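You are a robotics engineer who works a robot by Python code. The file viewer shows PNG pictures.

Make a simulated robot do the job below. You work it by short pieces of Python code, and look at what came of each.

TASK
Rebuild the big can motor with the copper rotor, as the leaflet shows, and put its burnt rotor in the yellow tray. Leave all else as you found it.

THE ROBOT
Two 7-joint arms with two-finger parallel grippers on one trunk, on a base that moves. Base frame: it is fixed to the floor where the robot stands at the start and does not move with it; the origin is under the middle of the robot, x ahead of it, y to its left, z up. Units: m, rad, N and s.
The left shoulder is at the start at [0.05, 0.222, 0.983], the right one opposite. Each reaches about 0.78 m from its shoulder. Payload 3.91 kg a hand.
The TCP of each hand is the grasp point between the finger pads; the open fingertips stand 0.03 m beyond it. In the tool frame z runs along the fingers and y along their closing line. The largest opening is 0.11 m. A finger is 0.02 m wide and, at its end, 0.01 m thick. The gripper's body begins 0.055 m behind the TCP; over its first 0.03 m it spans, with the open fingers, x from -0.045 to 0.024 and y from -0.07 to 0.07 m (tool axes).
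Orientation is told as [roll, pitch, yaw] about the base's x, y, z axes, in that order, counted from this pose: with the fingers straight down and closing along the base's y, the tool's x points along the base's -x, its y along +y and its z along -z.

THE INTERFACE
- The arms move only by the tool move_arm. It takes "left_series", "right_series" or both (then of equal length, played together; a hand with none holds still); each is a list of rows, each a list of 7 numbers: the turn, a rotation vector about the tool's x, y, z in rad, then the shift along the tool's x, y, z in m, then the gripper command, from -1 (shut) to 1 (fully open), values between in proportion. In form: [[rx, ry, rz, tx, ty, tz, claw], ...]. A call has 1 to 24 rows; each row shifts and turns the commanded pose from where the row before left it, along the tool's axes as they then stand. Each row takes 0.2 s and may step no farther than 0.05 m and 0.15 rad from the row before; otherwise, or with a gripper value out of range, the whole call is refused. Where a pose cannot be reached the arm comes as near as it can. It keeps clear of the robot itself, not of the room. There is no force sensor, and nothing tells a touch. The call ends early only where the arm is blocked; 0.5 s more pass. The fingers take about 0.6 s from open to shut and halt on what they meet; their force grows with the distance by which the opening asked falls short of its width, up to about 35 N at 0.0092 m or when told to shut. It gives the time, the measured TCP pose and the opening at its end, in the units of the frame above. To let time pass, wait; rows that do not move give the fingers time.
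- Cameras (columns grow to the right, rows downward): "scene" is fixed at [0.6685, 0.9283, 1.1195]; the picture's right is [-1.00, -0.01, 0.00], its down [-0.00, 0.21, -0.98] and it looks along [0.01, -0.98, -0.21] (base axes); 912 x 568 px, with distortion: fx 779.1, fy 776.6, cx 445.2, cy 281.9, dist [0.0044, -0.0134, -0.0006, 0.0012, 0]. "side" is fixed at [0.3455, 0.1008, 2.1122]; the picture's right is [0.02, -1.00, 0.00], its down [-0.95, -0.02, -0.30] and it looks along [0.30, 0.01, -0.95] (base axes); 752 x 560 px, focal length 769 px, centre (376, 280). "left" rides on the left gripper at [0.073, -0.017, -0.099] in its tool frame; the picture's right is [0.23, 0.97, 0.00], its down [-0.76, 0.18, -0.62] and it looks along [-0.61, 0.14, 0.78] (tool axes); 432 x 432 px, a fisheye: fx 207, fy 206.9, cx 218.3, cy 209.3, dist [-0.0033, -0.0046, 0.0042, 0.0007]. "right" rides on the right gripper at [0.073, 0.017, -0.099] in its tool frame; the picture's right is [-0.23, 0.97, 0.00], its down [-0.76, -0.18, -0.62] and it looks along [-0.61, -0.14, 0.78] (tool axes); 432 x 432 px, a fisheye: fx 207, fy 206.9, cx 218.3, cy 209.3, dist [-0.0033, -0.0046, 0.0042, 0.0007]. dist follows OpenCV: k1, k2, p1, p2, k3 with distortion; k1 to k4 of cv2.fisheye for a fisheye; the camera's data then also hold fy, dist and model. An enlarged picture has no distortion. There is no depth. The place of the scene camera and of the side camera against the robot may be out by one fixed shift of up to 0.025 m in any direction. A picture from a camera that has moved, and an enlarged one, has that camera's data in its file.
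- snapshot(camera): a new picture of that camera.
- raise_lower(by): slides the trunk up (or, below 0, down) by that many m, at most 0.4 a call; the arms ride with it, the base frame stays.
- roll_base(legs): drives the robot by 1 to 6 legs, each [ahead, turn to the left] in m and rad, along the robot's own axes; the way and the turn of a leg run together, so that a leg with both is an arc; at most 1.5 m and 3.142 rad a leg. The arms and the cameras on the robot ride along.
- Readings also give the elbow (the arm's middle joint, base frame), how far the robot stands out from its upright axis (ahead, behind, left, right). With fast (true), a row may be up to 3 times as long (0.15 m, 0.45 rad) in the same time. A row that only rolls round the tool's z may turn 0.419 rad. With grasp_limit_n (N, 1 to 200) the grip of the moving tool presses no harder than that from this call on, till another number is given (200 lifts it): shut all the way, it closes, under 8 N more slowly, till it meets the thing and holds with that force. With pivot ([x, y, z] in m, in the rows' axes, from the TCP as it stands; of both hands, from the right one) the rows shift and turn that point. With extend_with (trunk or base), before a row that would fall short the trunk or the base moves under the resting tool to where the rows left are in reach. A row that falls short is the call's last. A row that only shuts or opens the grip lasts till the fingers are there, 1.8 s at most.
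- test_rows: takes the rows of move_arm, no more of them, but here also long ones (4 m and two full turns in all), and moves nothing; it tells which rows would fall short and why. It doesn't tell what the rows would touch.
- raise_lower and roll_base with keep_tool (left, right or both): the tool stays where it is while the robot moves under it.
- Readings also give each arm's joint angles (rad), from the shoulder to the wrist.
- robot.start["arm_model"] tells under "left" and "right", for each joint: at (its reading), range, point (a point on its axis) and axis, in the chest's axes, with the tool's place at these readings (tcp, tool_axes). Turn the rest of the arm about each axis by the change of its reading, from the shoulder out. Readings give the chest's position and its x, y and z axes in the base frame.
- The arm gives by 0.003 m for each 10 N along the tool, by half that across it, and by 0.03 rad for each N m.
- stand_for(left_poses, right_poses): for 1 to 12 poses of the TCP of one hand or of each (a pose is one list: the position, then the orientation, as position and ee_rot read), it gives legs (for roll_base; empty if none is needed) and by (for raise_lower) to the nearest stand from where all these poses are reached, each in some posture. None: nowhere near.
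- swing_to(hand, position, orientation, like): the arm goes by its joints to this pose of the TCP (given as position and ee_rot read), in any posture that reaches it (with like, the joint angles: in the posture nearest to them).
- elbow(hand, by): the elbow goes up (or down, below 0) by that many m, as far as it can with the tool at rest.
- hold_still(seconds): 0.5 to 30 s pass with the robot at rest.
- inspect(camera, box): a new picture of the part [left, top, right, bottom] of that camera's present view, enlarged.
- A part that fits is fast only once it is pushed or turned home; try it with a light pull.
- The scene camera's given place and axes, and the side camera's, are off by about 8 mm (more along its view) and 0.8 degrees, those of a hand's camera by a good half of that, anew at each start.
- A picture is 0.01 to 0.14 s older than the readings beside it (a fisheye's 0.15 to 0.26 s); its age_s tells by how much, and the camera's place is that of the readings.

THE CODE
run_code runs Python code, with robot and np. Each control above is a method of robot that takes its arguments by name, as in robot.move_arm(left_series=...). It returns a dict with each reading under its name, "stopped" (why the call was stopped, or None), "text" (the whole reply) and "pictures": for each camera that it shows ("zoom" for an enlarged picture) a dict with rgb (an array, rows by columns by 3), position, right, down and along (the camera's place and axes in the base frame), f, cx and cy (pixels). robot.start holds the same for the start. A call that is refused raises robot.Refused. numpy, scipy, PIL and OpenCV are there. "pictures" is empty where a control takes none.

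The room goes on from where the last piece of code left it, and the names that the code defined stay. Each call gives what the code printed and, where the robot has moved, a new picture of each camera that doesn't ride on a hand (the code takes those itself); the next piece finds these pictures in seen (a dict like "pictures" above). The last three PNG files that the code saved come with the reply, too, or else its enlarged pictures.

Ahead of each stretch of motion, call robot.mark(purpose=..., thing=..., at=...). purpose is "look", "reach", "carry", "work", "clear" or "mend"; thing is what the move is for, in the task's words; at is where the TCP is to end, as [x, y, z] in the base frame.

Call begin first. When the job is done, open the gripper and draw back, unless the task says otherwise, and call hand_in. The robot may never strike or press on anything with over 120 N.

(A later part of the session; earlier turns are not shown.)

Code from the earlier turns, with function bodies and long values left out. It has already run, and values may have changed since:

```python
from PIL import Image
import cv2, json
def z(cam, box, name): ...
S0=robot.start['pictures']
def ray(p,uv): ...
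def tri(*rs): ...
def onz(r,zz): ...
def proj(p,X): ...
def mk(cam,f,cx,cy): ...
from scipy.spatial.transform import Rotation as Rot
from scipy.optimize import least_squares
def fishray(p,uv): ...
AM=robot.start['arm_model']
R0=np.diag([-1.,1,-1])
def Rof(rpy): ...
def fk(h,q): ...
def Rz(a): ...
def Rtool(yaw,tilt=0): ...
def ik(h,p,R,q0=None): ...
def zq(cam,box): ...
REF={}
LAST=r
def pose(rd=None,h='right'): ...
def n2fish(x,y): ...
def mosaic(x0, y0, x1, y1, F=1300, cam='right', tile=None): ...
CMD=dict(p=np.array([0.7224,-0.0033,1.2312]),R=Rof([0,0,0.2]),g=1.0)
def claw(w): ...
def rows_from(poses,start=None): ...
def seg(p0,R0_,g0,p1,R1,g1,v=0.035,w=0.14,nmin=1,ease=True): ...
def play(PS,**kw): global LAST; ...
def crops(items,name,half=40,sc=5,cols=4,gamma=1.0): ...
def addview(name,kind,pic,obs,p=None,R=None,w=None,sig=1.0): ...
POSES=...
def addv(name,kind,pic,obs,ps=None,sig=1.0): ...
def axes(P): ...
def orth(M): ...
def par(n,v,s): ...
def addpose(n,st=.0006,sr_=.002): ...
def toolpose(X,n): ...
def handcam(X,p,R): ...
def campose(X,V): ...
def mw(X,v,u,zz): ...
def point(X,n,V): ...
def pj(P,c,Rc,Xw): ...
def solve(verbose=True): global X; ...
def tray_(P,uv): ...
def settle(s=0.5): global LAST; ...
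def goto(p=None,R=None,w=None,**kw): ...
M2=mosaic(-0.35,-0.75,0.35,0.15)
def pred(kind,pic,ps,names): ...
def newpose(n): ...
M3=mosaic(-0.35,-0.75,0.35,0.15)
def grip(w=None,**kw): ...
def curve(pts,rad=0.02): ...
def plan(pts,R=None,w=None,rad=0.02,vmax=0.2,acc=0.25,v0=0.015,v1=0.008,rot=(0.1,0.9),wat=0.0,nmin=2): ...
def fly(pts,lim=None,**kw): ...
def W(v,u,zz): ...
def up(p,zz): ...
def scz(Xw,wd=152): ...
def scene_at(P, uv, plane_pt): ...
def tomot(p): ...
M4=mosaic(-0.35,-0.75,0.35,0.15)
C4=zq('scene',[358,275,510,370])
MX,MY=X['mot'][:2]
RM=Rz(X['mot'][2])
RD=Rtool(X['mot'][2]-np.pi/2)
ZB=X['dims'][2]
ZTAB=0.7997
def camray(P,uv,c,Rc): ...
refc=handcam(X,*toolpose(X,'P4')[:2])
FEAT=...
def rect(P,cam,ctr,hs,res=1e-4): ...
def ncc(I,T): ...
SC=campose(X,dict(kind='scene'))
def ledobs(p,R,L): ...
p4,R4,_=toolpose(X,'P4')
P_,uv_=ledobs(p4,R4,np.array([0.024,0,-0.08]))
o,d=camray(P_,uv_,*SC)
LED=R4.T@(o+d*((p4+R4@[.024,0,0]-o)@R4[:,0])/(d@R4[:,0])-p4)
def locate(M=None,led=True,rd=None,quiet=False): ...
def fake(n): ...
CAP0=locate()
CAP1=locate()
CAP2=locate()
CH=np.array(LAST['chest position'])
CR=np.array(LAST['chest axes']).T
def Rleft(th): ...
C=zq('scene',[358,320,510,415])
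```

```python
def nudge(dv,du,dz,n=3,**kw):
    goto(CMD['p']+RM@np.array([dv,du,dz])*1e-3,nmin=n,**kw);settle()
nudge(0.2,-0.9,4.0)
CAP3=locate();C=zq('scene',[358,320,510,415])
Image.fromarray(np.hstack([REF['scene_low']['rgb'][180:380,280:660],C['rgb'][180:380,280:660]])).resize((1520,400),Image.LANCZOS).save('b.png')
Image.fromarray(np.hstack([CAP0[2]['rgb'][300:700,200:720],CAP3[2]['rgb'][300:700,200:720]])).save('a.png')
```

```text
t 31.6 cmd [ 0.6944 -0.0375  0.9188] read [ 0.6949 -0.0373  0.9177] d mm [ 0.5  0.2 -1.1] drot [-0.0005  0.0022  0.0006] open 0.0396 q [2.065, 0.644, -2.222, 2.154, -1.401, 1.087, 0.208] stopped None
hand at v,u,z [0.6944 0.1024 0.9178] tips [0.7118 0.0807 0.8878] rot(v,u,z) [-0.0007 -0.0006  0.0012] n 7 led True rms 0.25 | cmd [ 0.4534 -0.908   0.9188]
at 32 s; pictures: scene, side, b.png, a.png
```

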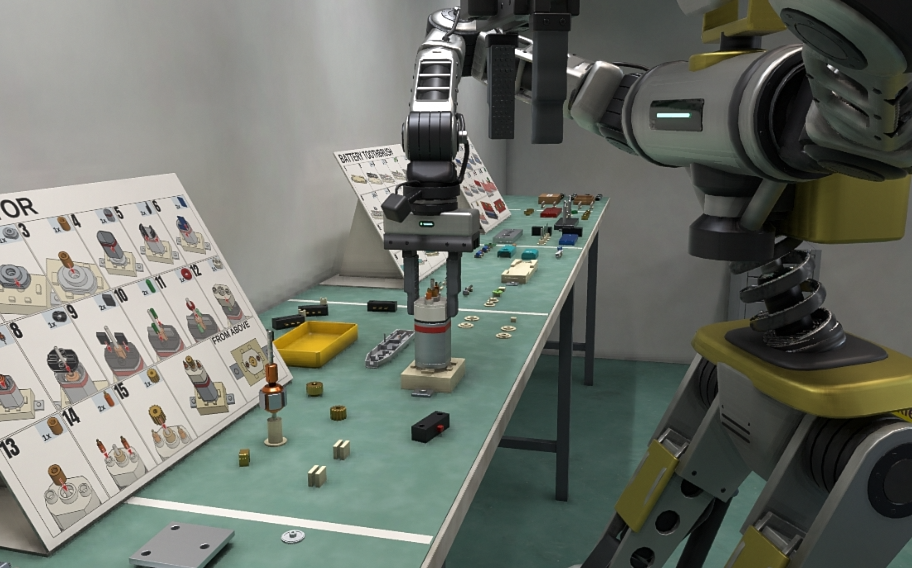

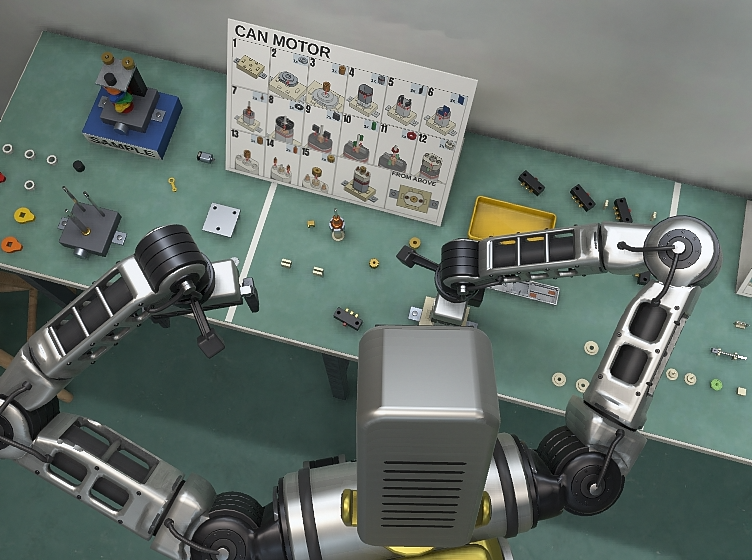

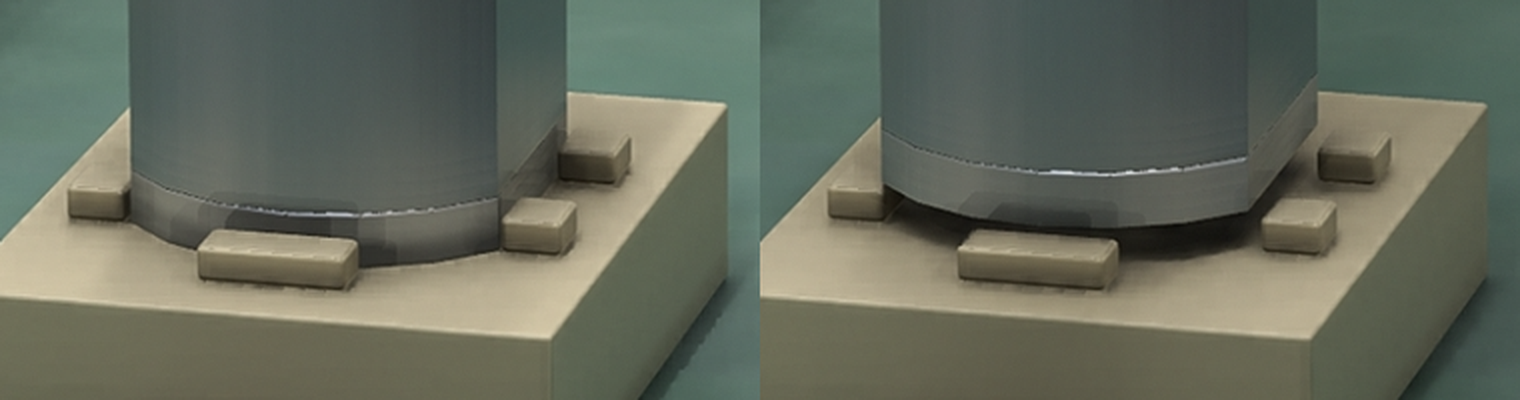

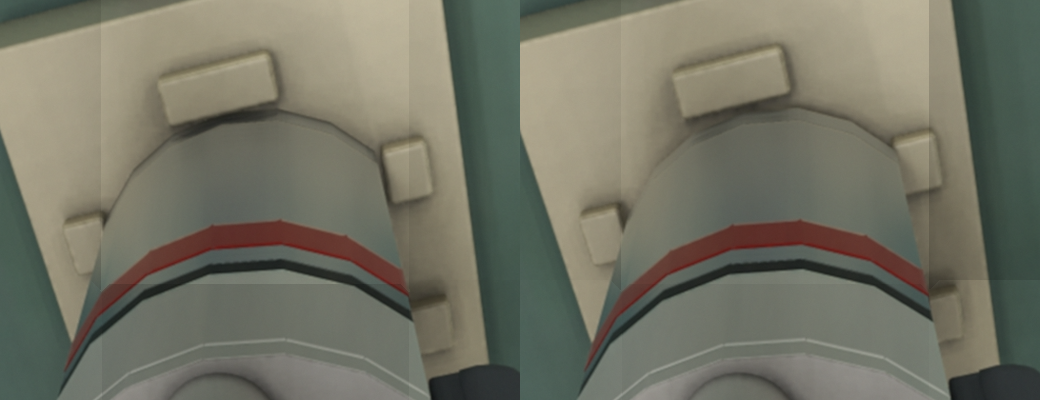

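```python
nudge(-0.9,0,-0.3)
CAP3=locate();C=zq('scene',[358,320,510,415])
Image.fromarray(np.hstack([REF['scene_low']['rgb'][180:380,280:660],C['rgb'][180:380,280:660]])).resize((1520,400),Image.LANCZOS).save('b.png')
```

```text
t 33.0 cmd [ 0.6935 -0.0373  0.9185] read [ 0.6944 -0.0369  0.918 ] d mm [ 0.9  0.4 -0.5] drot [-0.001   0.0002  0.0006] open 0.0396 q [2.065, 0.644, -2.222, 2.157, -1.405, 1.086, 0.213] stopped None
hand at v,u,z [-0.0976 -0.1842  0.9176] tips [-0.0844 -0.1479  0.8876] rot(v,u,z) [ 0.0012 -0.0004  0.0012] n 8 led True rms 0.3 | cmd [-0.4466 -0.908   0.9185]
at 34 s; pictures: scene, side, b.png
```

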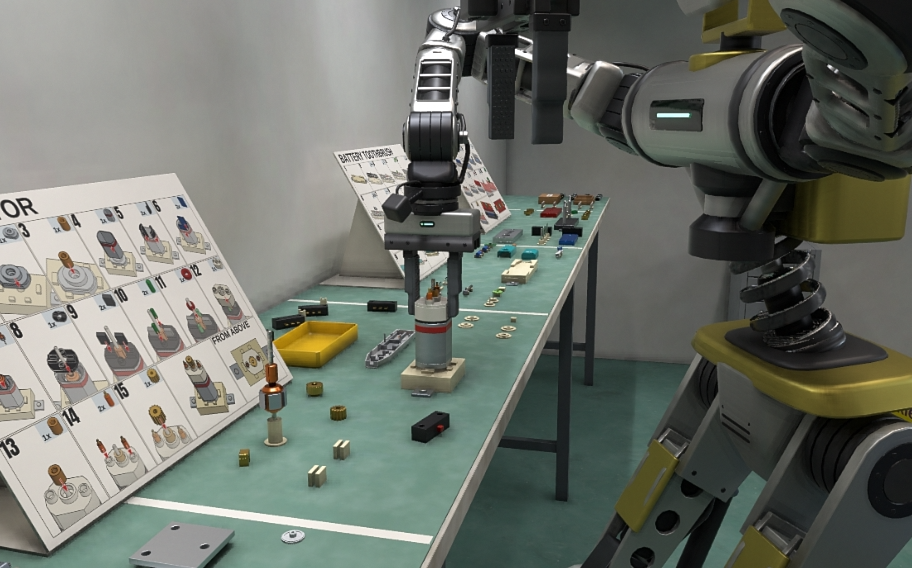

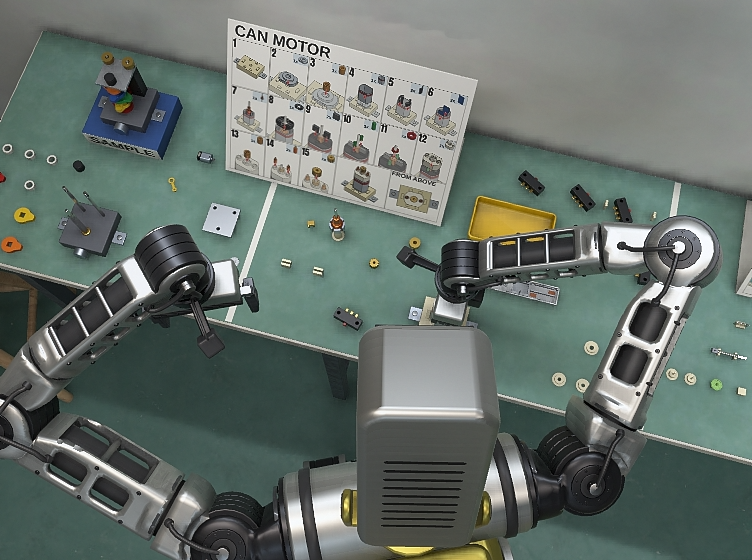

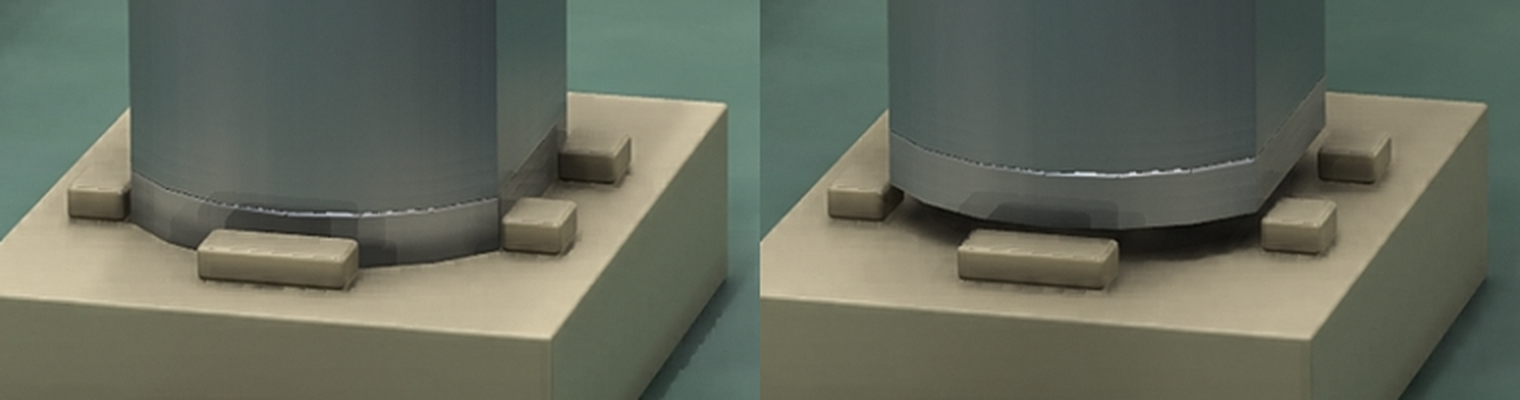

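```python
nudge(-0.1,0,-4.5,n=5)
CAP3=locate();C=zq('scene',[358,320,510,415])
Image.fromarray(np.hstack([REF['scene_low']['rgb'][180:380,280:660],C['rgb'][180:380,280:660]])).resize((1520,400),Image.LANCZOS).save('b.png')
```

```text
t 34.8 cmd [ 0.6934 -0.0373  0.914 ] read [ 0.6927 -0.0373  0.9128] d mm [-0.7  0.  -1.2] drot [ 0.     -0.0041 -0.0004] open 0.0396 q [2.058, 0.641, -2.227, 2.162, -1.422, 1.077, 0.227] stopped None
hand at v,u,z [-1.1801 -0.5813  0.9135] tips [-1.0499 -0.5446  0.8835] rot(v,u,z) [ 0.0012 -0.0043  0.0009] n 8 led True rms 0.36 | cmd [-0.5466 -0.908   0.914 ]
at 35 s; pictures: scene, side, b.png
```

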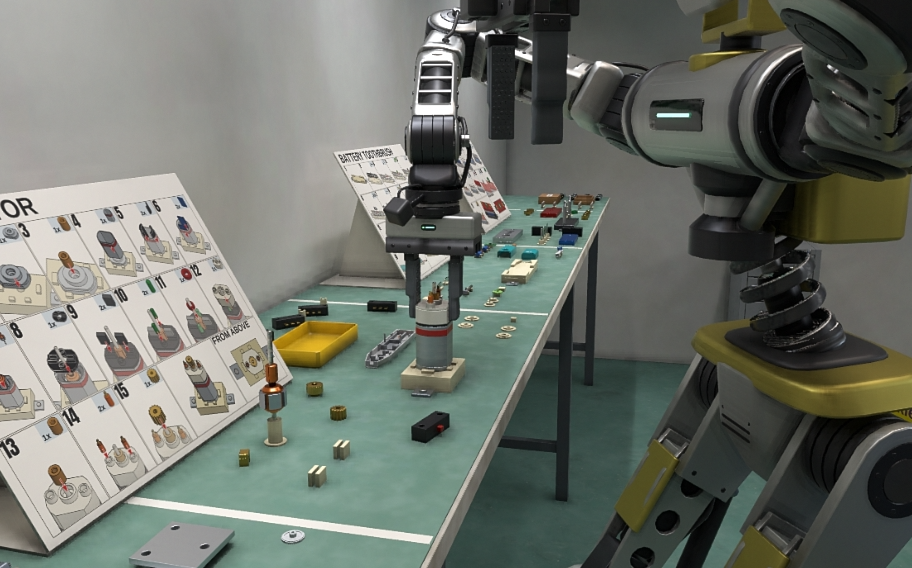

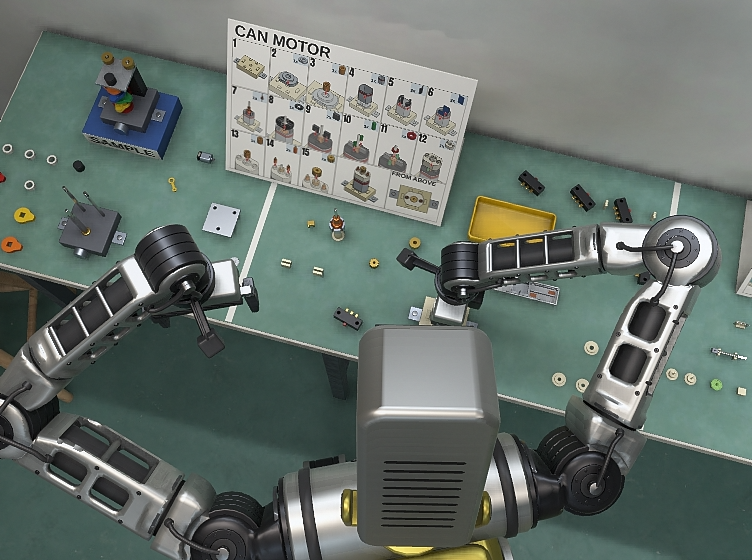

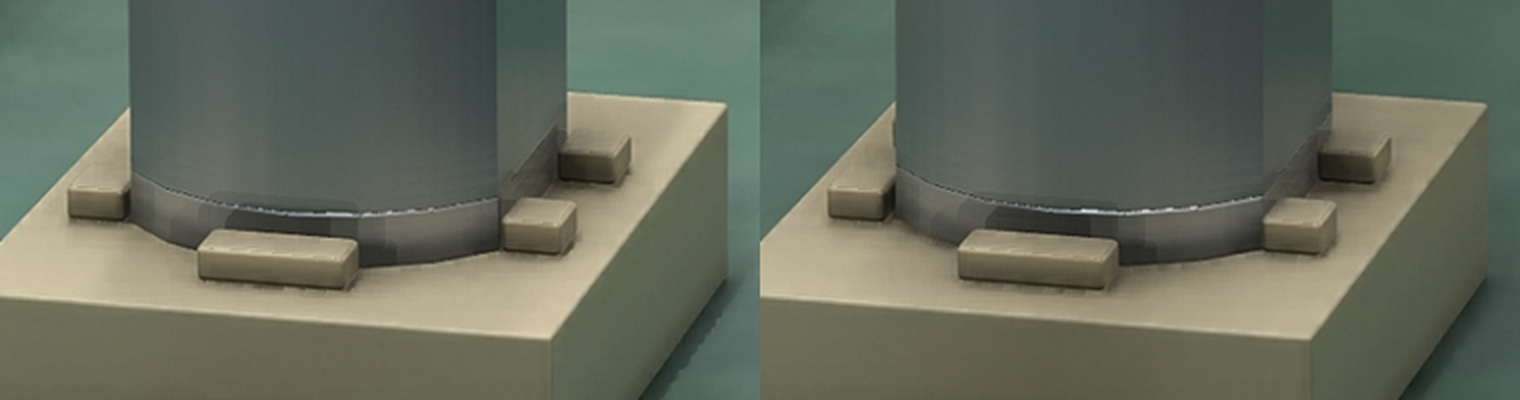

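```python
TH=np.radians(18);RL=Rleft(TH);pL=W(-0.0005,0,.849)-RL[:,2]*0.018;pre=pL-RL[:,2]*0.06
qa=np.array(LAST['left_joint angles']);qb,e,m=ik('left',CR.T@(pre-CH),CR.T@RL,np.array([0.16,0.12,-1.44,2.08,-0.88,-1.26,-2.13]));print(qb,e,m,tomot(pre))
for s in np.linspace(0,1,15):
    q=qa+(qb-qa)*s;t,R,pts=fk('left',q);t=CR@t+CH;R=CR@R
    print(round(s,2),'tcp',np.round(t,3),'tip vu',np.round(tomot(t+R[:,2]*.03),2),'z',np.round(R[:,2],2),'cam',np.round(t+R@[.09,-.02,-.12],2),'elb',np.round(CR@pts[3]+CH,2),'wr',np.round(CR@pts[5]+CH,2))
print(Rot.from_matrix(RL@R0).as_euler('xyz'))
```

```text
[ 0.164   0.123  -1.4368  2.0768 -0.8704 -1.2661 -2.1303] 1.8717659104423653e-06 0.43647427055426435 [-74.6824  -0.       0.8731]
0.0 tcp [0.614 0.31  1.143] tip vu [-159.95  317.49    1.11] z [-0. -0. -1.] cam [0.53 0.27 1.26] elb [0.46 0.52 1.2 ] wr [0.61 0.31 1.33]
0.07 tcp [0.633 0.254 1.105] tip vu [-127.63  261.68    1.08] z [-0.03 -0.21 -0.98] cam [0.55 0.25 1.23] elb [0.48 0.51 1.18] wr [0.64 0.29 1.29]
0.14 tcp [0.643 0.197 1.074] tip vu [-104.44  202.59    1.05] z [-0.08 -0.41 -0.91] cam [0.57 0.22 1.2 ] elb [0.5  0.5  1.16] wr [0.66 0.28 1.25]
0.21 tcp [0.646 0.142 1.051] tip vu [-88.02 143.99   1.03] z [-0.12 -0.6  -0.79] cam [0.58 0.19 1.17] elb [0.51 0.49 1.13] wr [0.67 0.26 1.2 ]
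0.29 tcp [0.646 0.091 1.036] tip vu [-75.56  89.62   1.02] z [-0.14 -0.77 -0.63] cam [0.58 0.17 1.15] elb [0.53 0.48 1.1 ] wr [0.67 0.24 1.16]
0.36 tcp [0.646 0.047 1.029] tip vu [-64.4   42.68   1.02] z [-0.13 -0.89 -0.44] cam [0.58 0.14 1.13] elb [0.53 0.47 1.07] wr [0.67 0.22 1.11]
0.43 tcp [0.647 0.01  1.026] tip vu [-52.52   5.55   1.02] z [-0.07 -0.97 -0.24] cam [0.58 0.12 1.11] elb [0.53 0.45 1.03] wr [0.66 0.19 1.07]
0.5 tcp [ 0.65  -0.017  1.024] tip vu [-38.97 -20.49   1.02] z [ 0.04 -1.   -0.05] cam [0.58 0.1  1.09] elb [0.53 0.43 1.  ] wr [0.64 0.17 1.03]
0.57 tcp [ 0.657 -0.036  1.021] tip vu [-24.09 -35.37   1.02] z [ 0.18 -0.98  0.1 ] cam [0.58 0.08 1.08] elb [0.52 0.42 0.97] wr [0.62 0.15 1.  ]
0.64 tcp [ 0.665 -0.046  1.012] tip vu [ -9.53 -40.16   1.02] z [ 0.36 -0.91  0.2 ] cam [0.57 0.06 1.07] elb [0.5  0.4  0.94] wr [0.6  0.13 0.97]
0.71 tcp [ 0.671 -0.049  0.996] tip vu [  2.   -36.95   1.  ] z [ 0.54 -0.81  0.23] cam [0.57 0.05 1.05] elb [0.48 0.38 0.91] wr [0.57 0.1  0.95]
0.79 tcp [ 0.673 -0.046  0.973] tip vu [  7.16 -28.45   0.98] z [ 0.71 -0.68  0.18] cam [0.57 0.04 1.04] elb [0.46 0.36 0.88] wr [0.54 0.08 0.94]
0.86 tcp [ 0.667 -0.038  0.943] tip vu [  2.55 -17.66   0.94] z [ 0.85 -0.53  0.07] cam [0.56 0.03 1.03] elb [0.43 0.33 0.86] wr [0.51 0.06 0.93]
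0.93 tcp [ 0.651 -0.029  0.908] tip vu [-14.66  -7.41   0.91] z [ 0.92 -0.38 -0.1 ] cam [0.55 0.03 1.01] elb [0.4  0.31 0.85] wr [0.48 0.04 0.93]
1.0 tcp [ 0.622 -0.019  0.873] tip vu [-46.12  -0.01   0.86] z [ 0.92 -0.23 -0.31] cam [0.54 0.02 1.  ] elb [0.37 0.29 0.84] wr [0.45 0.02 0.93]
[0.     1.2566 2.9022]
at 35 s; pictures: none, as the robot has not moved
```

```python
def chk(v,u,zz,show=False):
    pm=W(v,u,zz);qb,e,m=ik('left',CR.T@(pm-CH),CR.T@RL,np.array([0.16,0.3,-1.44,2.08,-0.88,-1.26,-2.13]));dm=9;dz=9
    for s in np.linspace(0,1,30):
        q=qa+(qb-qa)*s;t,R,pts=fk('left',q);t=CR@t+CH;R=CR@R
        P=[t+R@np.array(a) for a in([0,.07,.03],[0,-.07,.03],[-.045,0,-.06],[0,.07,-.06],[0,-.07,-.06],[.1,-.02,-.12])]
        for a in P:
            b=tomot(a);d=np.linalg.norm(np.maximum(np.abs(b[:2]-[0,25])-[60,80],0));dm=min(dm,d/1e3);dz=min(dz,a[2])
        if show: print(round(s,2),np.round(tomot(t),2),np.round(CR@pts[3]+CH,2))
    print(v,u,zz,np.round(qb,2),round(e,4),round(m,2),'gap to right hand',round(dm,3),'lowest',round(dz,3));return pm,qb
for a in [(-.11,.08,.89),(-.12,.12,.89),(-.13,.15,.89),(-.11,.17,.89),(-.13,.2,.89)]: chk(*a)
```

```text
-0.11 0.08 0.89 [ 0.16  0.42 -1.39  2.37 -0.81 -1.25 -2.13] 0.0 0.15 gap to right hand 0.0 lowest 0.866
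-0.12 0.12 0.89 [ 0.18  0.6  -1.36  2.45 -0.76 -1.2  -2.06] 0.0 0.07 gap to right hand 0.0 lowest 0.866
-0.13 0.15 0.89 [ 0.18  0.74 -1.33  2.5  -0.75 -1.14 -1.99] 0.0 0.02 gap to right hand 0.0 lowest 0.866
-0.11 0.17 0.89 [ 0.3   0.79 -1.32  2.47 -0.65 -1.11 -1.93] 0.0 0.04 gap to right hand 0.0 lowest 0.866
-0.13 0.2 0.89 [ 0.4   0.97 -1.44  2.51 -0.71 -1.08 -1.75] 0.0012 0.0 gap to right hand 0.0 lowest 0.864
at 35 s; pictures: none, as the robot has not moved
```

```python
def chk2(pm,Rm,show=False):
    qb,e,m=ik('left',CR.T@(pm-CH),CR.T@Rm,np.array([0.3,0.6,-1.44,2.0,-0.9,-.6,-2.1]));dm=9;dz=9;xm=9
    for s in np.linspace(0,1,21):
        q=qa+(qb-qa)*s;t,R,pts=fk('left',q);t=CR@t+CH;R=CR@R
        P=[t+R@np.array(a) for a in([0,.07,.03],[0,-.07,.03],[-.045,0,-.06],[0,.07,-.06],[0,-.07,-.06],[.1,-.02,-.12])]
        for a in P:
            b=tomot(a);d=np.linalg.norm(np.maximum(np.abs(b[:2]-[0,25])-[60,80],0));dm=min(dm,d/1e3);dz=min(dz,a[2]);xm=min(xm,(CR.T@(a-CH))[0])
        if show and round(s*20)%2==0: print(round(s,2),np.round(t,2),np.round(CR@pts[3]+CH,2))
    print(pm,np.round(qb,2),round(e,4),round(m,2),'gap to right hand',round(dm,3),'lowest',round(dz,3),'nearest to trunk axis',round(xm,3));return qb
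for yw,th,pm in [(-40,10,[.55,0,.92]),(-40,10,[.53,0.02,.92]),(-50,10,[.52,0.0,.92]),(-50,10,[.52,0.04,.92]),(-55,15,[.52,0.04,.9])]:
    chk2(np.array(pm),Rz(np.radians(yw))@Rleft(np.radians(th)))
```

```text
[0.55 0.   0.92] [ 0.63  0.6  -1.72  2.44 -0.57 -0.75 -2.02] 0.0 0.07 gap to right hand 0.0 lowest 0.886 nearest to trunk axis 0.13
[0.53 0.02 0.92] [ 0.54  0.7  -1.7   2.51 -0.63 -0.71 -2.05] 0.0 0.0 gap to right hand 0.017 lowest 0.886 nearest to trunk axis 0.114
[0.52 0.   0.92] [ 0.71  0.66 -1.79  2.47 -0.53 -0.59 -2.03] 0.0 0.04 gap to right hand 0.023 lowest 0.886 nearest to trunk axis 0.106
[0.52 0.04 0.92] [ 0.72  0.86 -1.79  2.51 -0.64 -0.44 -1.91] 0.0014 0.0 gap to right hand 0.034 lowest 0.885 nearest to trunk axis 0.115
[0.52 0.04 0.9 ] [ 0.85  0.84 -1.86  2.48 -0.43 -0.39 -2.03] 0.0 0.03 gap to right hand 0.03 lowest 0.872 nearest to trunk axis 0.118
at 35 s; pictures: none, as the robot has not moved
```

```python
from scipy.optimize import minimize
qb,e,m=ik('left',CR.T@(pre-CH),CR.T@RL,np.array([0.16,0.12,-1.44,2.08,-0.88,-1.26,-2.13]))
HP=np.array([[0,.055,.03],[0,-.055,.03],[-.045,0,-.06],[0,.065,-.06],[0,-.065,-.06],[.1,-.02,-.12],[0,0,-.19],[0,0,.03]])
rgL=np.array(AM['left']['range'])
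def qpath(a,s): return qa+(qb-qa)*s+a[:7]*np.sin(np.pi*s)+a[7:]*np.sin(2*np.pi*s)
def clear(q):
    t,R,pts=fk('left',q);Pc=t+HP@R.T;Pw=Pc@CR.T+CH;b=(Pw-[MX,MY,0])@RM
    def box(lo,hi): return np.linalg.norm(np.maximum(np.maximum(np.array(lo)-b,b-np.array(hi)),0),axis=1)
    dr=np.minimum(box([-.057,-.05,.965],[.057,.1,1.3]),box([-.036,-.026,.8],[.036,.026,.97]))
    return dr,np.hypot(Pc[:,0],Pc[:,1]),Pw[:,2]
def cost(a):
    r_=[a*0.05]
    for s in np.linspace(.05,.92,16):
        q=qpath(a,s);dr,dt,zz=clear(q);need=0.05 if s<.8 else 0.025
        r_+=[np.maximum(need-dr,0)*20,np.maximum(.135-dt,0)*20,np.maximum(.85-zz,0)*20,np.maximum(.12-np.minimum(q-rgL[:,0],rgL[:,1]-q),0)*5]
    return np.concatenate(r_)
so=least_squares(cost,np.r_[-.3,.1,0,.2,0,0,0,np.zeros(7)]);aL=so.x;print(so.cost,aL)
for s in np.linspace(0,1,13):
    q=qpath(aL,s);t,R,pts=fk('left',q);dr,dt,zz=clear(q);print(round(s,2),np.round(q,2),np.round(CR@t+CH,3),np.round((CR@R)[:,2],2),np.round([dr.min(),dt.min(),zz.min()],3))
CL=dict(p=pose(h='left')[0],R=pose(h='left')[1],g=1.0)
def lposes(ss_):
    t0_,R0_,_=fk('left',qa);e0=CL['p']-(CR@t0_+CH);out=[]
    for s in ss_:
        t,R,_=fk('left',qpath(aL,s));out.append((CR@t+CH+e0*(1-s),orth(CR@R),claw(0.075)))
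    return out
print(robot.test_rows(left_series=rows_from(lposes(np.linspace(0,1,25)[1:]),CL))['text'])
```

```text
0.00035477729719074805 [-0.0888  0.1089 -0.1607  0.2844  0.046   0.1331  0.0058  0.0013 -0.3227
  0.0934 -0.0737  0.093  -0.1017  0.0015]
0.0 [ 1.91  0.91 -1.24  1.97 -1.11  2.01 -1.94] [0.614 0.31  1.143] [-0. -0. -1.] [0.176 0.311 1.113]
0.08 [ 1.74  0.71 -1.25  2.02 -1.03  1.72 -1.95] [0.612 0.196 1.091] [-0.14 -0.23 -0.96] [0.083 0.275 1.049]
0.17 [ 1.57  0.56 -1.27  2.07 -0.97  1.44 -1.96] [0.575 0.101 1.057] [-0.34 -0.44 -0.83] [0.05  0.238 1.005]
0.25 [ 1.41  0.47 -1.31  2.13 -0.92  1.18 -1.98] [0.531 0.039 1.041] [-0.5  -0.61 -0.62] [0.058 0.195 0.984]
0.33 [ 1.25  0.46 -1.37  2.19 -0.91  0.95 -2.  ] [0.502 0.006 1.03 ] [-0.55 -0.74 -0.39] [0.079 0.155 0.974]
0.42 [ 1.1   0.53 -1.43  2.25 -0.92  0.72 -2.01] [ 0.49  -0.006  1.014] [-0.48 -0.85 -0.2 ] [0.096 0.138 0.963]
0.5 [ 0.95  0.63 -1.5   2.31 -0.94  0.51 -2.03] [ 0.49  -0.005  0.99 ] [-0.32 -0.94 -0.08] [0.1   0.136 0.947]
0.58 [ 0.8   0.72 -1.56  2.35 -0.97  0.28 -2.04] [0.499 0.001 0.963] [-0.1  -0.99 -0.01] [0.095 0.139 0.923]
0.67 [ 0.67  0.76 -1.59  2.35 -0.99  0.03 -2.06] [0.516 0.006 0.938] [ 0.15 -0.99  0.01] [0.072 0.134 0.9  ]
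0.75 [ 0.54  0.72 -1.6   2.33 -0.99 -0.25 -2.08] [0.542 0.006 0.917] [ 0.41 -0.91  0.01] [0.049 0.144 0.876]
0.83 [ 0.41  0.59 -1.57  2.27 -0.97 -0.57 -2.1 ] [ 0.576 -0.     0.901] [ 0.66 -0.75 -0.02] [0.033 0.171 0.859]
0.92 [ 0.29  0.38 -1.51  2.18 -0.92 -0.91 -2.11] [ 0.607 -0.009  0.888] [ 0.85 -0.51 -0.1 ] [0.025 0.136 0.85 ]
1.0 [ 0.16  0.12 -1.44  2.08 -0.87 -1.27 -2.13] [ 0.622 -0.019  0.873] [ 0.92 -0.23 -0.31] [0.01  0.126 0.849]
left hand would fall short: row 12, 13, 14, 22, 23, 24 (row 12: the arm would meet the robot's body; short by 0.006 m and 0.052 rad; the last pose is in reach with the trunk moved by -0.1 m; with extend_with the robot looks for a place from which the rows are in reach)
at 35 s; pictures: scene, side
```

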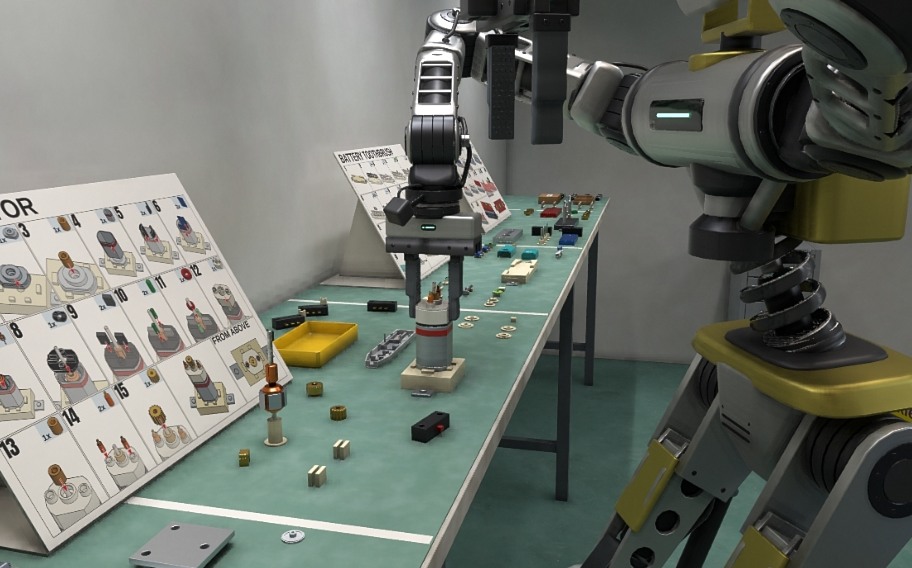

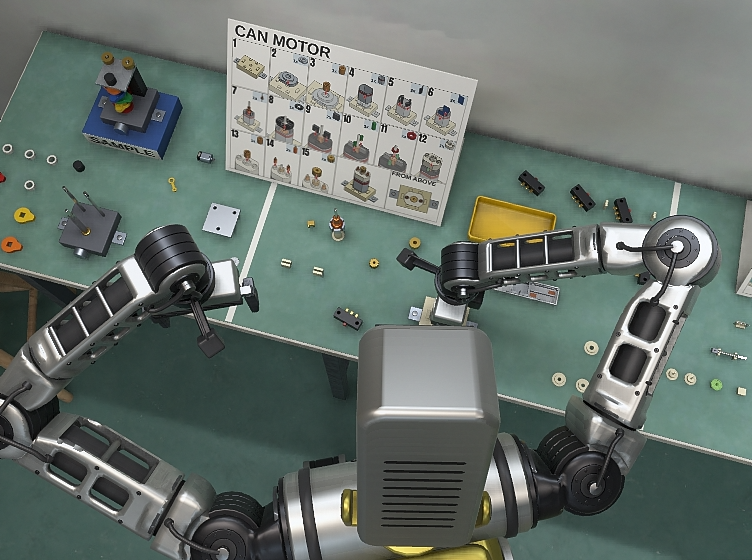

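```python
def rpy(R): return [float(a) for a in Rot.from_matrix(R@R0).as_euler('xyz')]
def LG(yw,th,back=0,zz=.849):
    R=Rz(np.radians(yw))@Rleft(np.radians(th));return W(-0.0005,0,zz)-R[:,2]*(0.018+back),R
for yw in (0,-21,-42):
    for th in (15,25):
        o=[]
        for back in (0,0.05):
            p_,R_=LG(yw,th,back);t=robot.stand_for(left_poses=[[float(a) for a in p_]+rpy(R_)]);o.append(t['text'].replace('\n',' '))
        print(yw,th,o)
        for q0 in ([1.5,.1,-2,2.0,-2.5,1.2,2.],[0.3,0.3,-1.44,2.08,-0.88,-1.0,-2.13]):
            q,e,m=ik('left',CR.T@(p_-CH),CR.T@R_,np.array(q0));print('   ',np.round(q,2),round(e,4),round(m,2),np.round(CR@fk('left',q)[2][3]+CH,2))
c_=handcam(X,*CAP0[:2])
for uv in [(411,566),(486,559),(348,593),(557,577),(298,636),(614,611)]: print(np.round(tomot(onz(camray(CAP0[2],uv,*c_),0.8776)),1))
```

```text
0 15 ['legs: [] by: 0.0', 'legs: [] by: -0.1']
    [ 1.58 -0.4  -2.3   2.07 -2.86  1.8   2.39] 0.0107 0.0 [0.61 0.19 1.12]
    [ 0.16  0.13 -1.43  2.02 -0.93 -1.2  -2.07] 0.0 0.49 [0.37 0.29 0.84]
0 25 ['legs: [] by: 0.0', 'legs: [] by: 0.0']
    [ 1.57 -0.34 -2.24  2.09 -2.86  1.73  2.31] 0.0 0.0 [0.62 0.2  1.12]
    [ 0.28  0.07 -1.43  2.09 -0.66 -1.42 -2.18] 0.0 0.42 [0.41 0.28 0.85]
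-21 15 ['legs: [] by: 0.0', 'legs: [] by: 0.0']
    [ 1.88 -0.4  -2.36  2.2  -2.86  1.48  2.48] 0.0214 0.0 [0.61 0.19 1.2 ]
    [ 0.55  0.42 -1.58  2.16 -0.58 -0.94 -1.95] 0.0 0.35 [0.45 0.39 0.89]
-21 25 ['legs: [] by: 0.0', 'legs: [] by: 0.0']
    [ 1.98 -0.4  -2.37  2.22 -2.86  1.32  2.52] 0.0116 0.0 [0.6  0.18 1.23]
    [ 0.76  0.36 -1.64  2.22 -0.25 -1.15 -1.99] 0.0 0.29 [0.5  0.38 0.92]
-42 15 ['legs: [] by: 0.0', 'legs: [] by: 0.0']
    [-0.04  0.24 -0.7   2.1  -2.37  0.72 -0.59] 0.0 0.42 [0.32 0.32 0.84]
    [ 0.89  0.59 -1.7   2.1  -0.41 -0.43 -1.84] 0.0 0.42 [0.49 0.45 0.97]
-42 25 ['legs: [] by: 0.0', 'legs: [] by: 0.0']
    [ 0.14  0.27 -0.82  2.16 -2.58  0.92 -0.24] 0.0 0.29 [0.37 0.34 0.85]
    [ 1.12  0.53 -1.81  2.16 -0.01 -0.6  -1.99] 0.0 0.35 [0.53 0.44 1.01]
[-0.3 24.9  0.9]
[ 7.7 23.9  0.9]
[-7.7 23.6  0.9]
[14.7 20.3  0.9]
[-14.4  20.1   0.9]
[20.1 15.1  0.9]
at 35 s; pictures: scene, side
```

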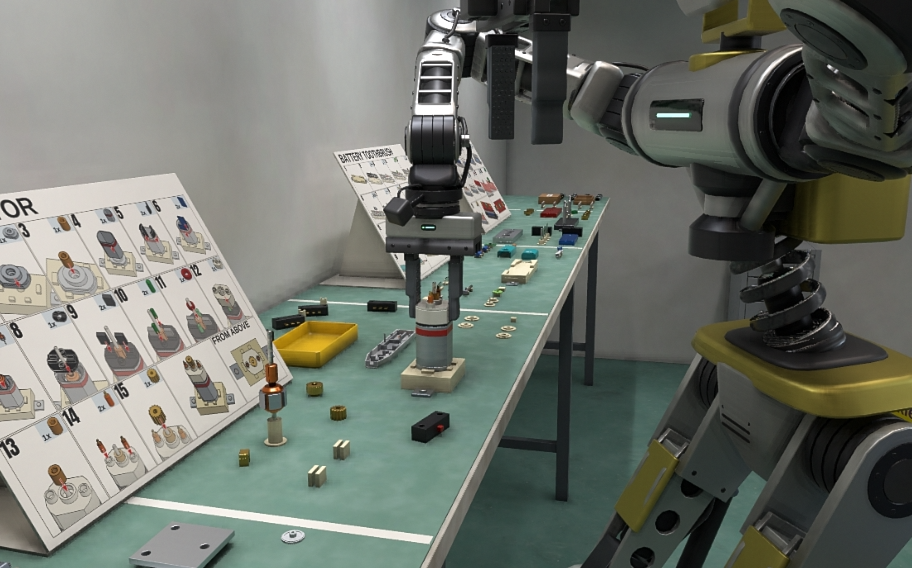

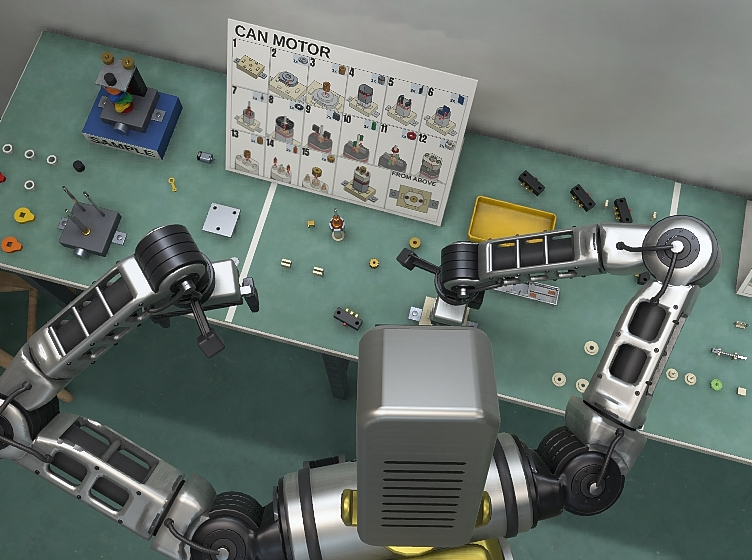

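```python
pL,RL=LG(-27,18);pre=pL-RL[:,2]*0.055
qb,e,m=ik('left',CR.T@(pre-CH),CR.T@RL,np.array([0.7,0.45,-1.6,2.15,-0.45,-0.9,-1.95]));print(qb,m)
def cost(a):
    r_=[a*0.05]
    for s in np.linspace(.05,.92,16):
        q=qpath(a,s);dr,dt,zz=clear(q);need=0.04 if s<.8 else 0.02
        r_+=[np.maximum(need-dr,0)*20,np.maximum(.172-dt,0)*20,np.maximum(.855-zz,0)*20,np.maximum(.12-np.minimum(q-rgL[:,0],rgL[:,1]-q),0)*5]
    return np.concatenate(r_)
so=least_squares(cost,aL);aL=so.x;print(so.cost,aL)
for s in np.linspace(0,1,13):
    q=qpath(aL,s);t,R,pts=fk('left',q);dr,dt,zz=clear(q);print(round(s,2),np.round(q,2),np.round(CR@t+CH,3),np.round((CR@R)[:,2],2),np.round([dr.min(),dt.min(),zz.min()],3))
PSL=lposes(np.linspace(0,1,23)[1:])+[(pL,RL,claw(.075))]
print(robot.test_rows(left_series=rows_from(PSL,CL))['text'])
```

```text
[ 0.7083  0.484  -1.639   2.2041 -0.4067 -0.8792 -1.9558] 0.30914666913775957
0.00010459523756315583 [-0.082   0.0646 -0.1333  0.1205 -0.0092  0.0718  0.0003  0.0434 -0.139
  0.0865 -0.0661  0.03   -0.0324 -0.0152]
0.0 [ 1.91  0.91 -1.24  1.97 -1.11  2.01 -1.94] [0.614 0.31  1.143] [-0. -0. -1.] [0.176 0.311 1.113]
0.08 [ 1.81  0.82 -1.27  1.99 -1.04  1.77 -1.95] [0.623 0.239 1.11 ] [-0.07 -0.21 -0.97] [0.111 0.296 1.069]
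0.17 [ 1.7   0.75 -1.3   2.02 -0.97  1.54 -1.95] [0.617 0.175 1.081] [-0.18 -0.41 -0.89] [0.061 0.281 1.032]
0.25 [ 1.59  0.71 -1.35  2.05 -0.91  1.31 -1.96] [0.602 0.123 1.056] [-0.28 -0.58 -0.76] [0.047 0.269 1.002]
0.33 [ 1.47  0.71 -1.42  2.1  -0.86  1.08 -1.96] [0.585 0.087 1.031] [-0.34 -0.73 -0.6 ] [0.04  0.248 0.976]
0.42 [ 1.35  0.73 -1.49  2.15 -0.81  0.86 -1.95] [0.568 0.063 1.005] [-0.34 -0.84 -0.43] [0.042 0.213 0.955]
0.5 [ 1.23  0.76 -1.57  2.21 -0.77  0.64 -1.95] [0.554 0.048 0.981] [-0.27 -0.92 -0.28] [0.047 0.188 0.939]
0.58 [ 1.11  0.79 -1.65  2.26 -0.72  0.41 -1.94] [0.548 0.038 0.959] [-0.13 -0.98 -0.17] [0.052 0.177 0.926]
0.67 [ 1.    0.8  -1.7   2.29 -0.68  0.17 -1.94] [0.551 0.031 0.938] [ 0.04 -0.99 -0.12] [0.041 0.176 0.904]
0.75 [ 0.91  0.78 -1.72  2.3  -0.62 -0.07 -1.94] [0.565 0.024 0.919] [ 0.24 -0.96 -0.12] [0.042 0.172 0.883]
0.83 [ 0.83  0.71 -1.71  2.28 -0.55 -0.33 -1.94] [0.589 0.018 0.901] [ 0.43 -0.89 -0.16] [0.022 0.184 0.867]
0.92 [ 0.77  0.61 -1.68  2.25 -0.48 -0.6  -1.95] [0.617 0.013 0.886] [ 0.59 -0.77 -0.22] [0.028 0.209 0.855]
1.0 [ 0.71  0.48 -1.64  2.2  -0.41 -0.88 -1.96] [0.641 0.009 0.872] [ 0.72 -0.62 -0.31] [0.001 0.206 0.847]
every row is in reach
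at 35 s; pictures: scene, side
```

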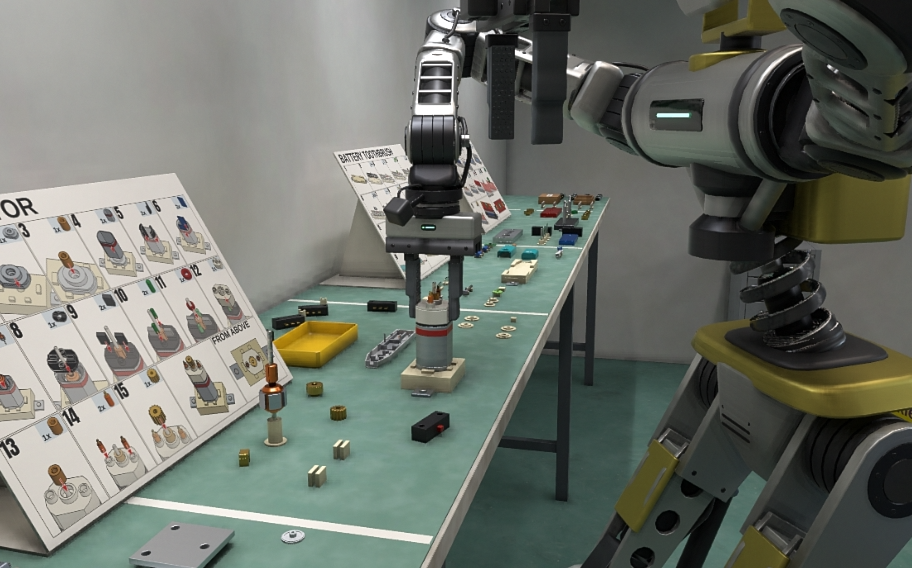

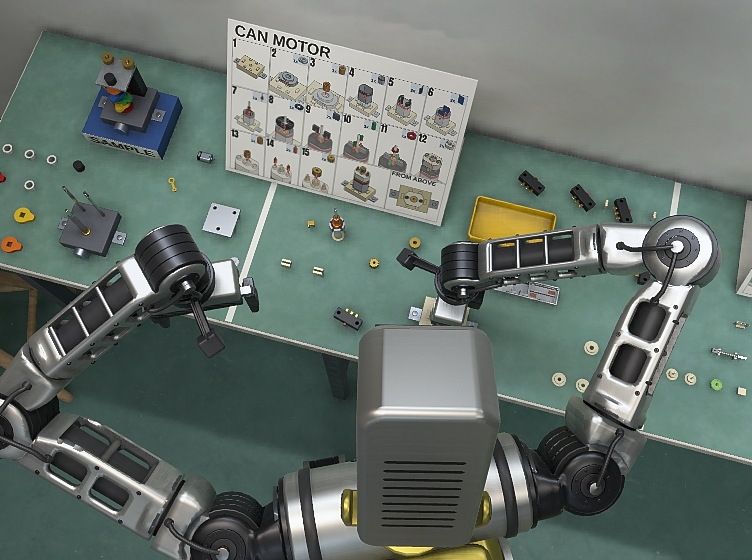

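```python
sf=np.linspace(0,1,201);PF=lposes(sf)
dd=np.r_[0,np.cumsum([max(np.linalg.norm(b[0]-a[0])/.047,Rot.from_matrix(a[1].T@b[1]).magnitude()/.146) for a,b in zip(PF[:-1],PF[1:])])];n=int(np.ceil(dd[-1]));print(dd[-1])
PSL=lposes(np.interp(np.linspace(0,dd[-1],n+1)[1:],dd,sf))
def playL(PS,**kw):
    global LAST
    for i in range(0,len(PS),24):
        ch=PS[i:i+24];out=robot.move_arm(left_series=rows_from(ch,CL),**kw);LAST=out
        CL.update(p=ch[-1][0].copy(),R=ch[-1][1].copy(),g=ch[-1][2]);pm,Rm=pose(h='left')
        print('t',out['t'],'L cmd',CL['p'],'read',pm,'drot',np.round(Rot.from_matrix(Rm@CL['R'].T).as_rotvec(),4),'open',out['left_opening'],'q',out['left_joint angles'],'elbow',out['left_elbow'],'stopped',out['stopped'])
        if out['stopped']: print(out['text']);break
    return out
robot.mark(purpose='reach',thing='can of the motor',at=[float(a) for a in pL])
r=playL(PSL);settle();print(r['text'])
ML=mosaic(-0.5,-0.7,0.5,0.5,F=900,cam='left');Image.fromarray(ML['rgb']).save('a.png')
```

```text
20.769688338820213
t 40.2 L cmd [0.6411 0.0088 0.8715] read [0.6382 0.0086 0.8715] drot [-0.0021 -0.     -0.0047] open 0.0751 q [0.899, 0.459, -1.829, 2.208, -0.459, -0.953, -1.745] elbow [0.509, 0.4124, 0.9582] stopped None
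t: 40.2
left_position: [0.6382, 0.0086, 0.8715]
left_ee_rot: [0.005, 1.258, 2.431]
left_opening: 0.0751
left_joint angles: [0.899, 0.459, -1.829, 2.208, -0.459, -0.953, -1.745]
left_elbow: [0.509, 0.4124, 0.9582]
right_position: [0.6925, -0.0373, 0.9129]
right_ee_rot: [0.004, 0.001, -1.81]
right_opening: 0.0396
right_joint angles: [2.058, 0.641, -2.229, 2.162, -1.424, 1.077, 0.229]
right_elbow: [0.6672, -0.2921, 1.2387]
left joints allow a turn about the tool's z of: [2.269, -2.793]
trunk travel left (down, up): [-0.375, 0.108]
robot x, y, heading: [0.3205, 0.0325, 0.201]
stands out: [0.421, 0.293, 0.398, 0.458]
chest position: [0.3213, 0.0321, 1.1317]
chest axes: [[0.9797, 0.2007, -0.0003], [-0.2007, 0.9797, 0.0001], [0.0004, 0.0, 1.0]]
at 41 s; pictures: scene, side, a.png
```

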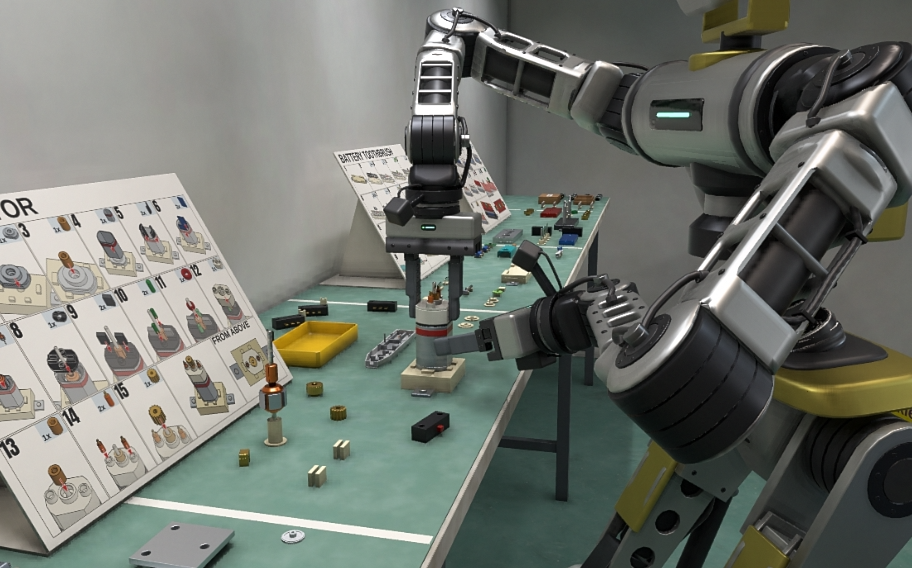

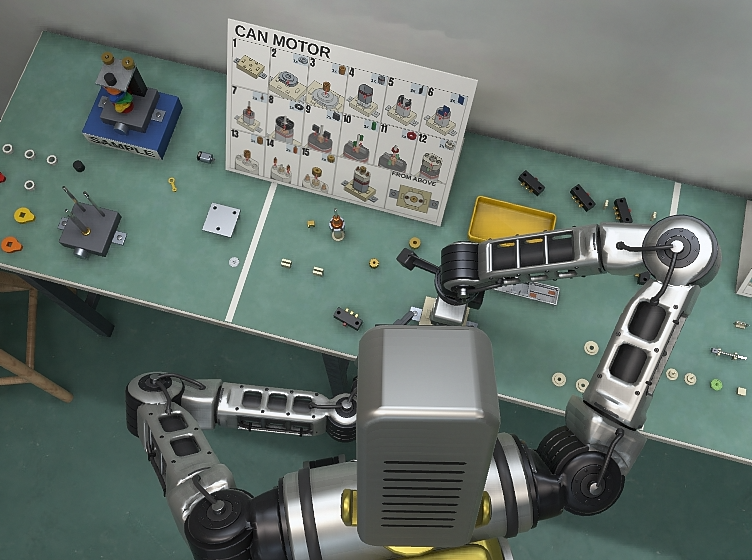

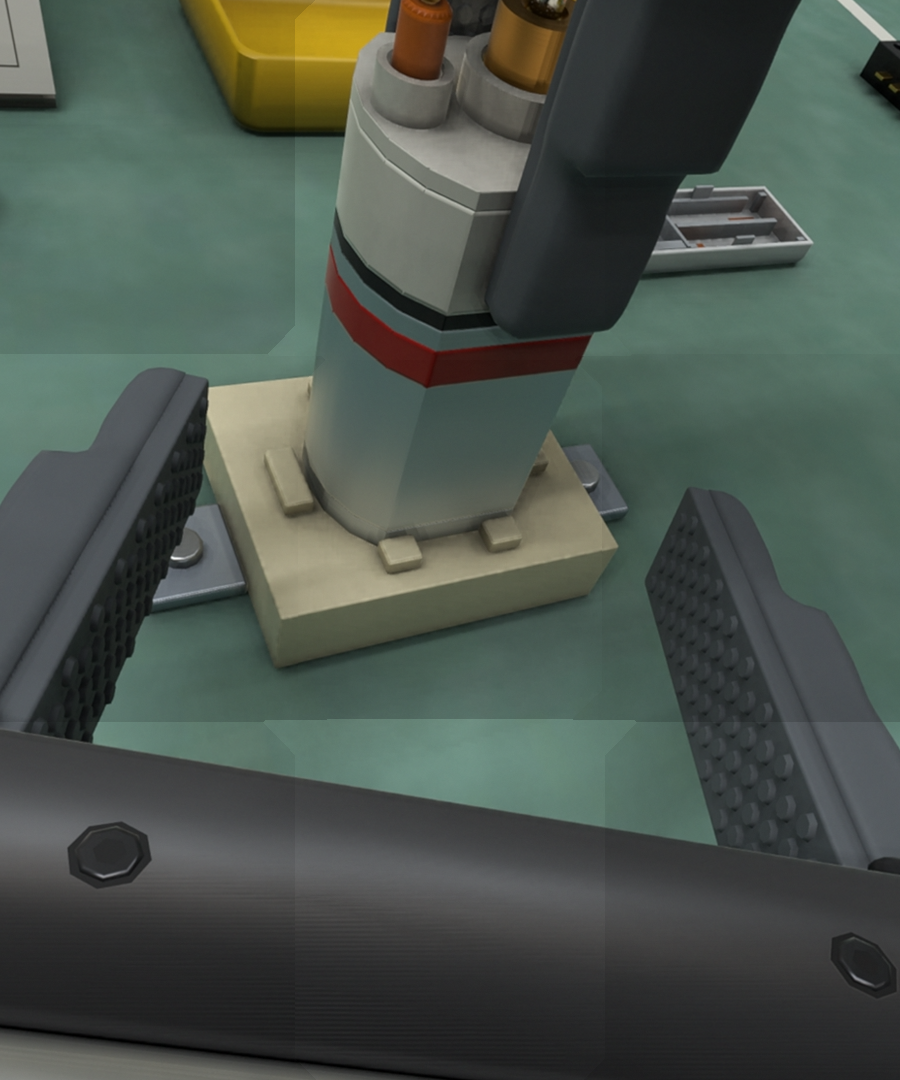

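```python
LV=[]
LV.append(dict(pic=ML,pose=pose(h='left'),w=LAST['left_opening'],obs=dict(cmp=(280,620),cmm=(617,546),cmp0=(279.5,667),cmm0=(587,594),fLf=(209,379),fRf=(689,487),fRb=(645,581))))
crops([(ML,u,.7) for u in LV[0]['obs'].values()]+[(ML,(443,329))],'b.png',half=20,sc=6,cols=4)
HL_R0=orth(pose(robot.start,'left')[1].T@axes(S0['left'])+pose(h='left')[1].T@axes(ML));HL_p0=np.array([0.073,-0.017,-0.099])
def lpt(n,p,R,w):
    if n[0]=='f': a,b,dw=X['fing'];return p+R@[a*(1 if n[2]=='f' else -1),(w/2+dw)*(1 if n[1]=='R' else -1),b]
    if n in LX: return LX[n]
    q=point(X,n[:3] if n[0]=='c' else n,None).copy()
    if n[-1]=='0': q[2]=ZTAB
    return q
LX={}
def lsolve():
    global HL,LP
    def un(x):
        hl=(HL_p0+x[:3],Rot.from_rotvec(x[3:6]).as_matrix()@HL_R0)
        return hl,[(V['pose'][0]+x[6+6*i:9+6*i],Rot.from_rotvec(x[9+6*i:12+6*i]).as_matrix()@V['pose'][1]) for i,V in enumerate(LV)]
    def f(x):
        hl,ps=un(x);r_=[x[:3]/.004,x[3:6]/.008,x[6:]/np.tile([.001]*3+[.0015]*3,len(LV))]
        for V,(p,R) in zip(LV,ps):
            for n,uv in V['obs'].items(): r_.append(pj(V['pic'],p+R@hl[0],R@hl[1],lpt(n,p,R,V['w']))-uv)
            for n,uv in V.get('sobs',{}).items(): r_.append(pj(V['spic'],*SC,lpt(n,p,R,V['w']))-uv)
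        return np.concatenate(r_)
    s=least_squares(f,np.zeros(6+6*len(LV)),x_scale=.001,loss='soft_l1');HL,LP=un(s.x);print('x',s.x[:6],'res',np.round(s.fun[6+6*len(LV):],1))
    for p,R in LP: print('can axis in left tool frame',R.T@(CAN-p)*1e3)
CAN=W(-0.0006,-0.0003,.849)
lsolve()
```

```text
x [-0.0008  0.0008  0.0004  0.0042 -0.0047 -0.0088] res [ 0.8 -0.7 -0.3  0.7 -4.9  0.7  0.6 -0.5  0.1  0.4 -0.  -0.5  0.  -0. ]
can axis in left tool frame [ 0.4752 -1.6425 75.6514]
at 41 s; pictures: b.png
```

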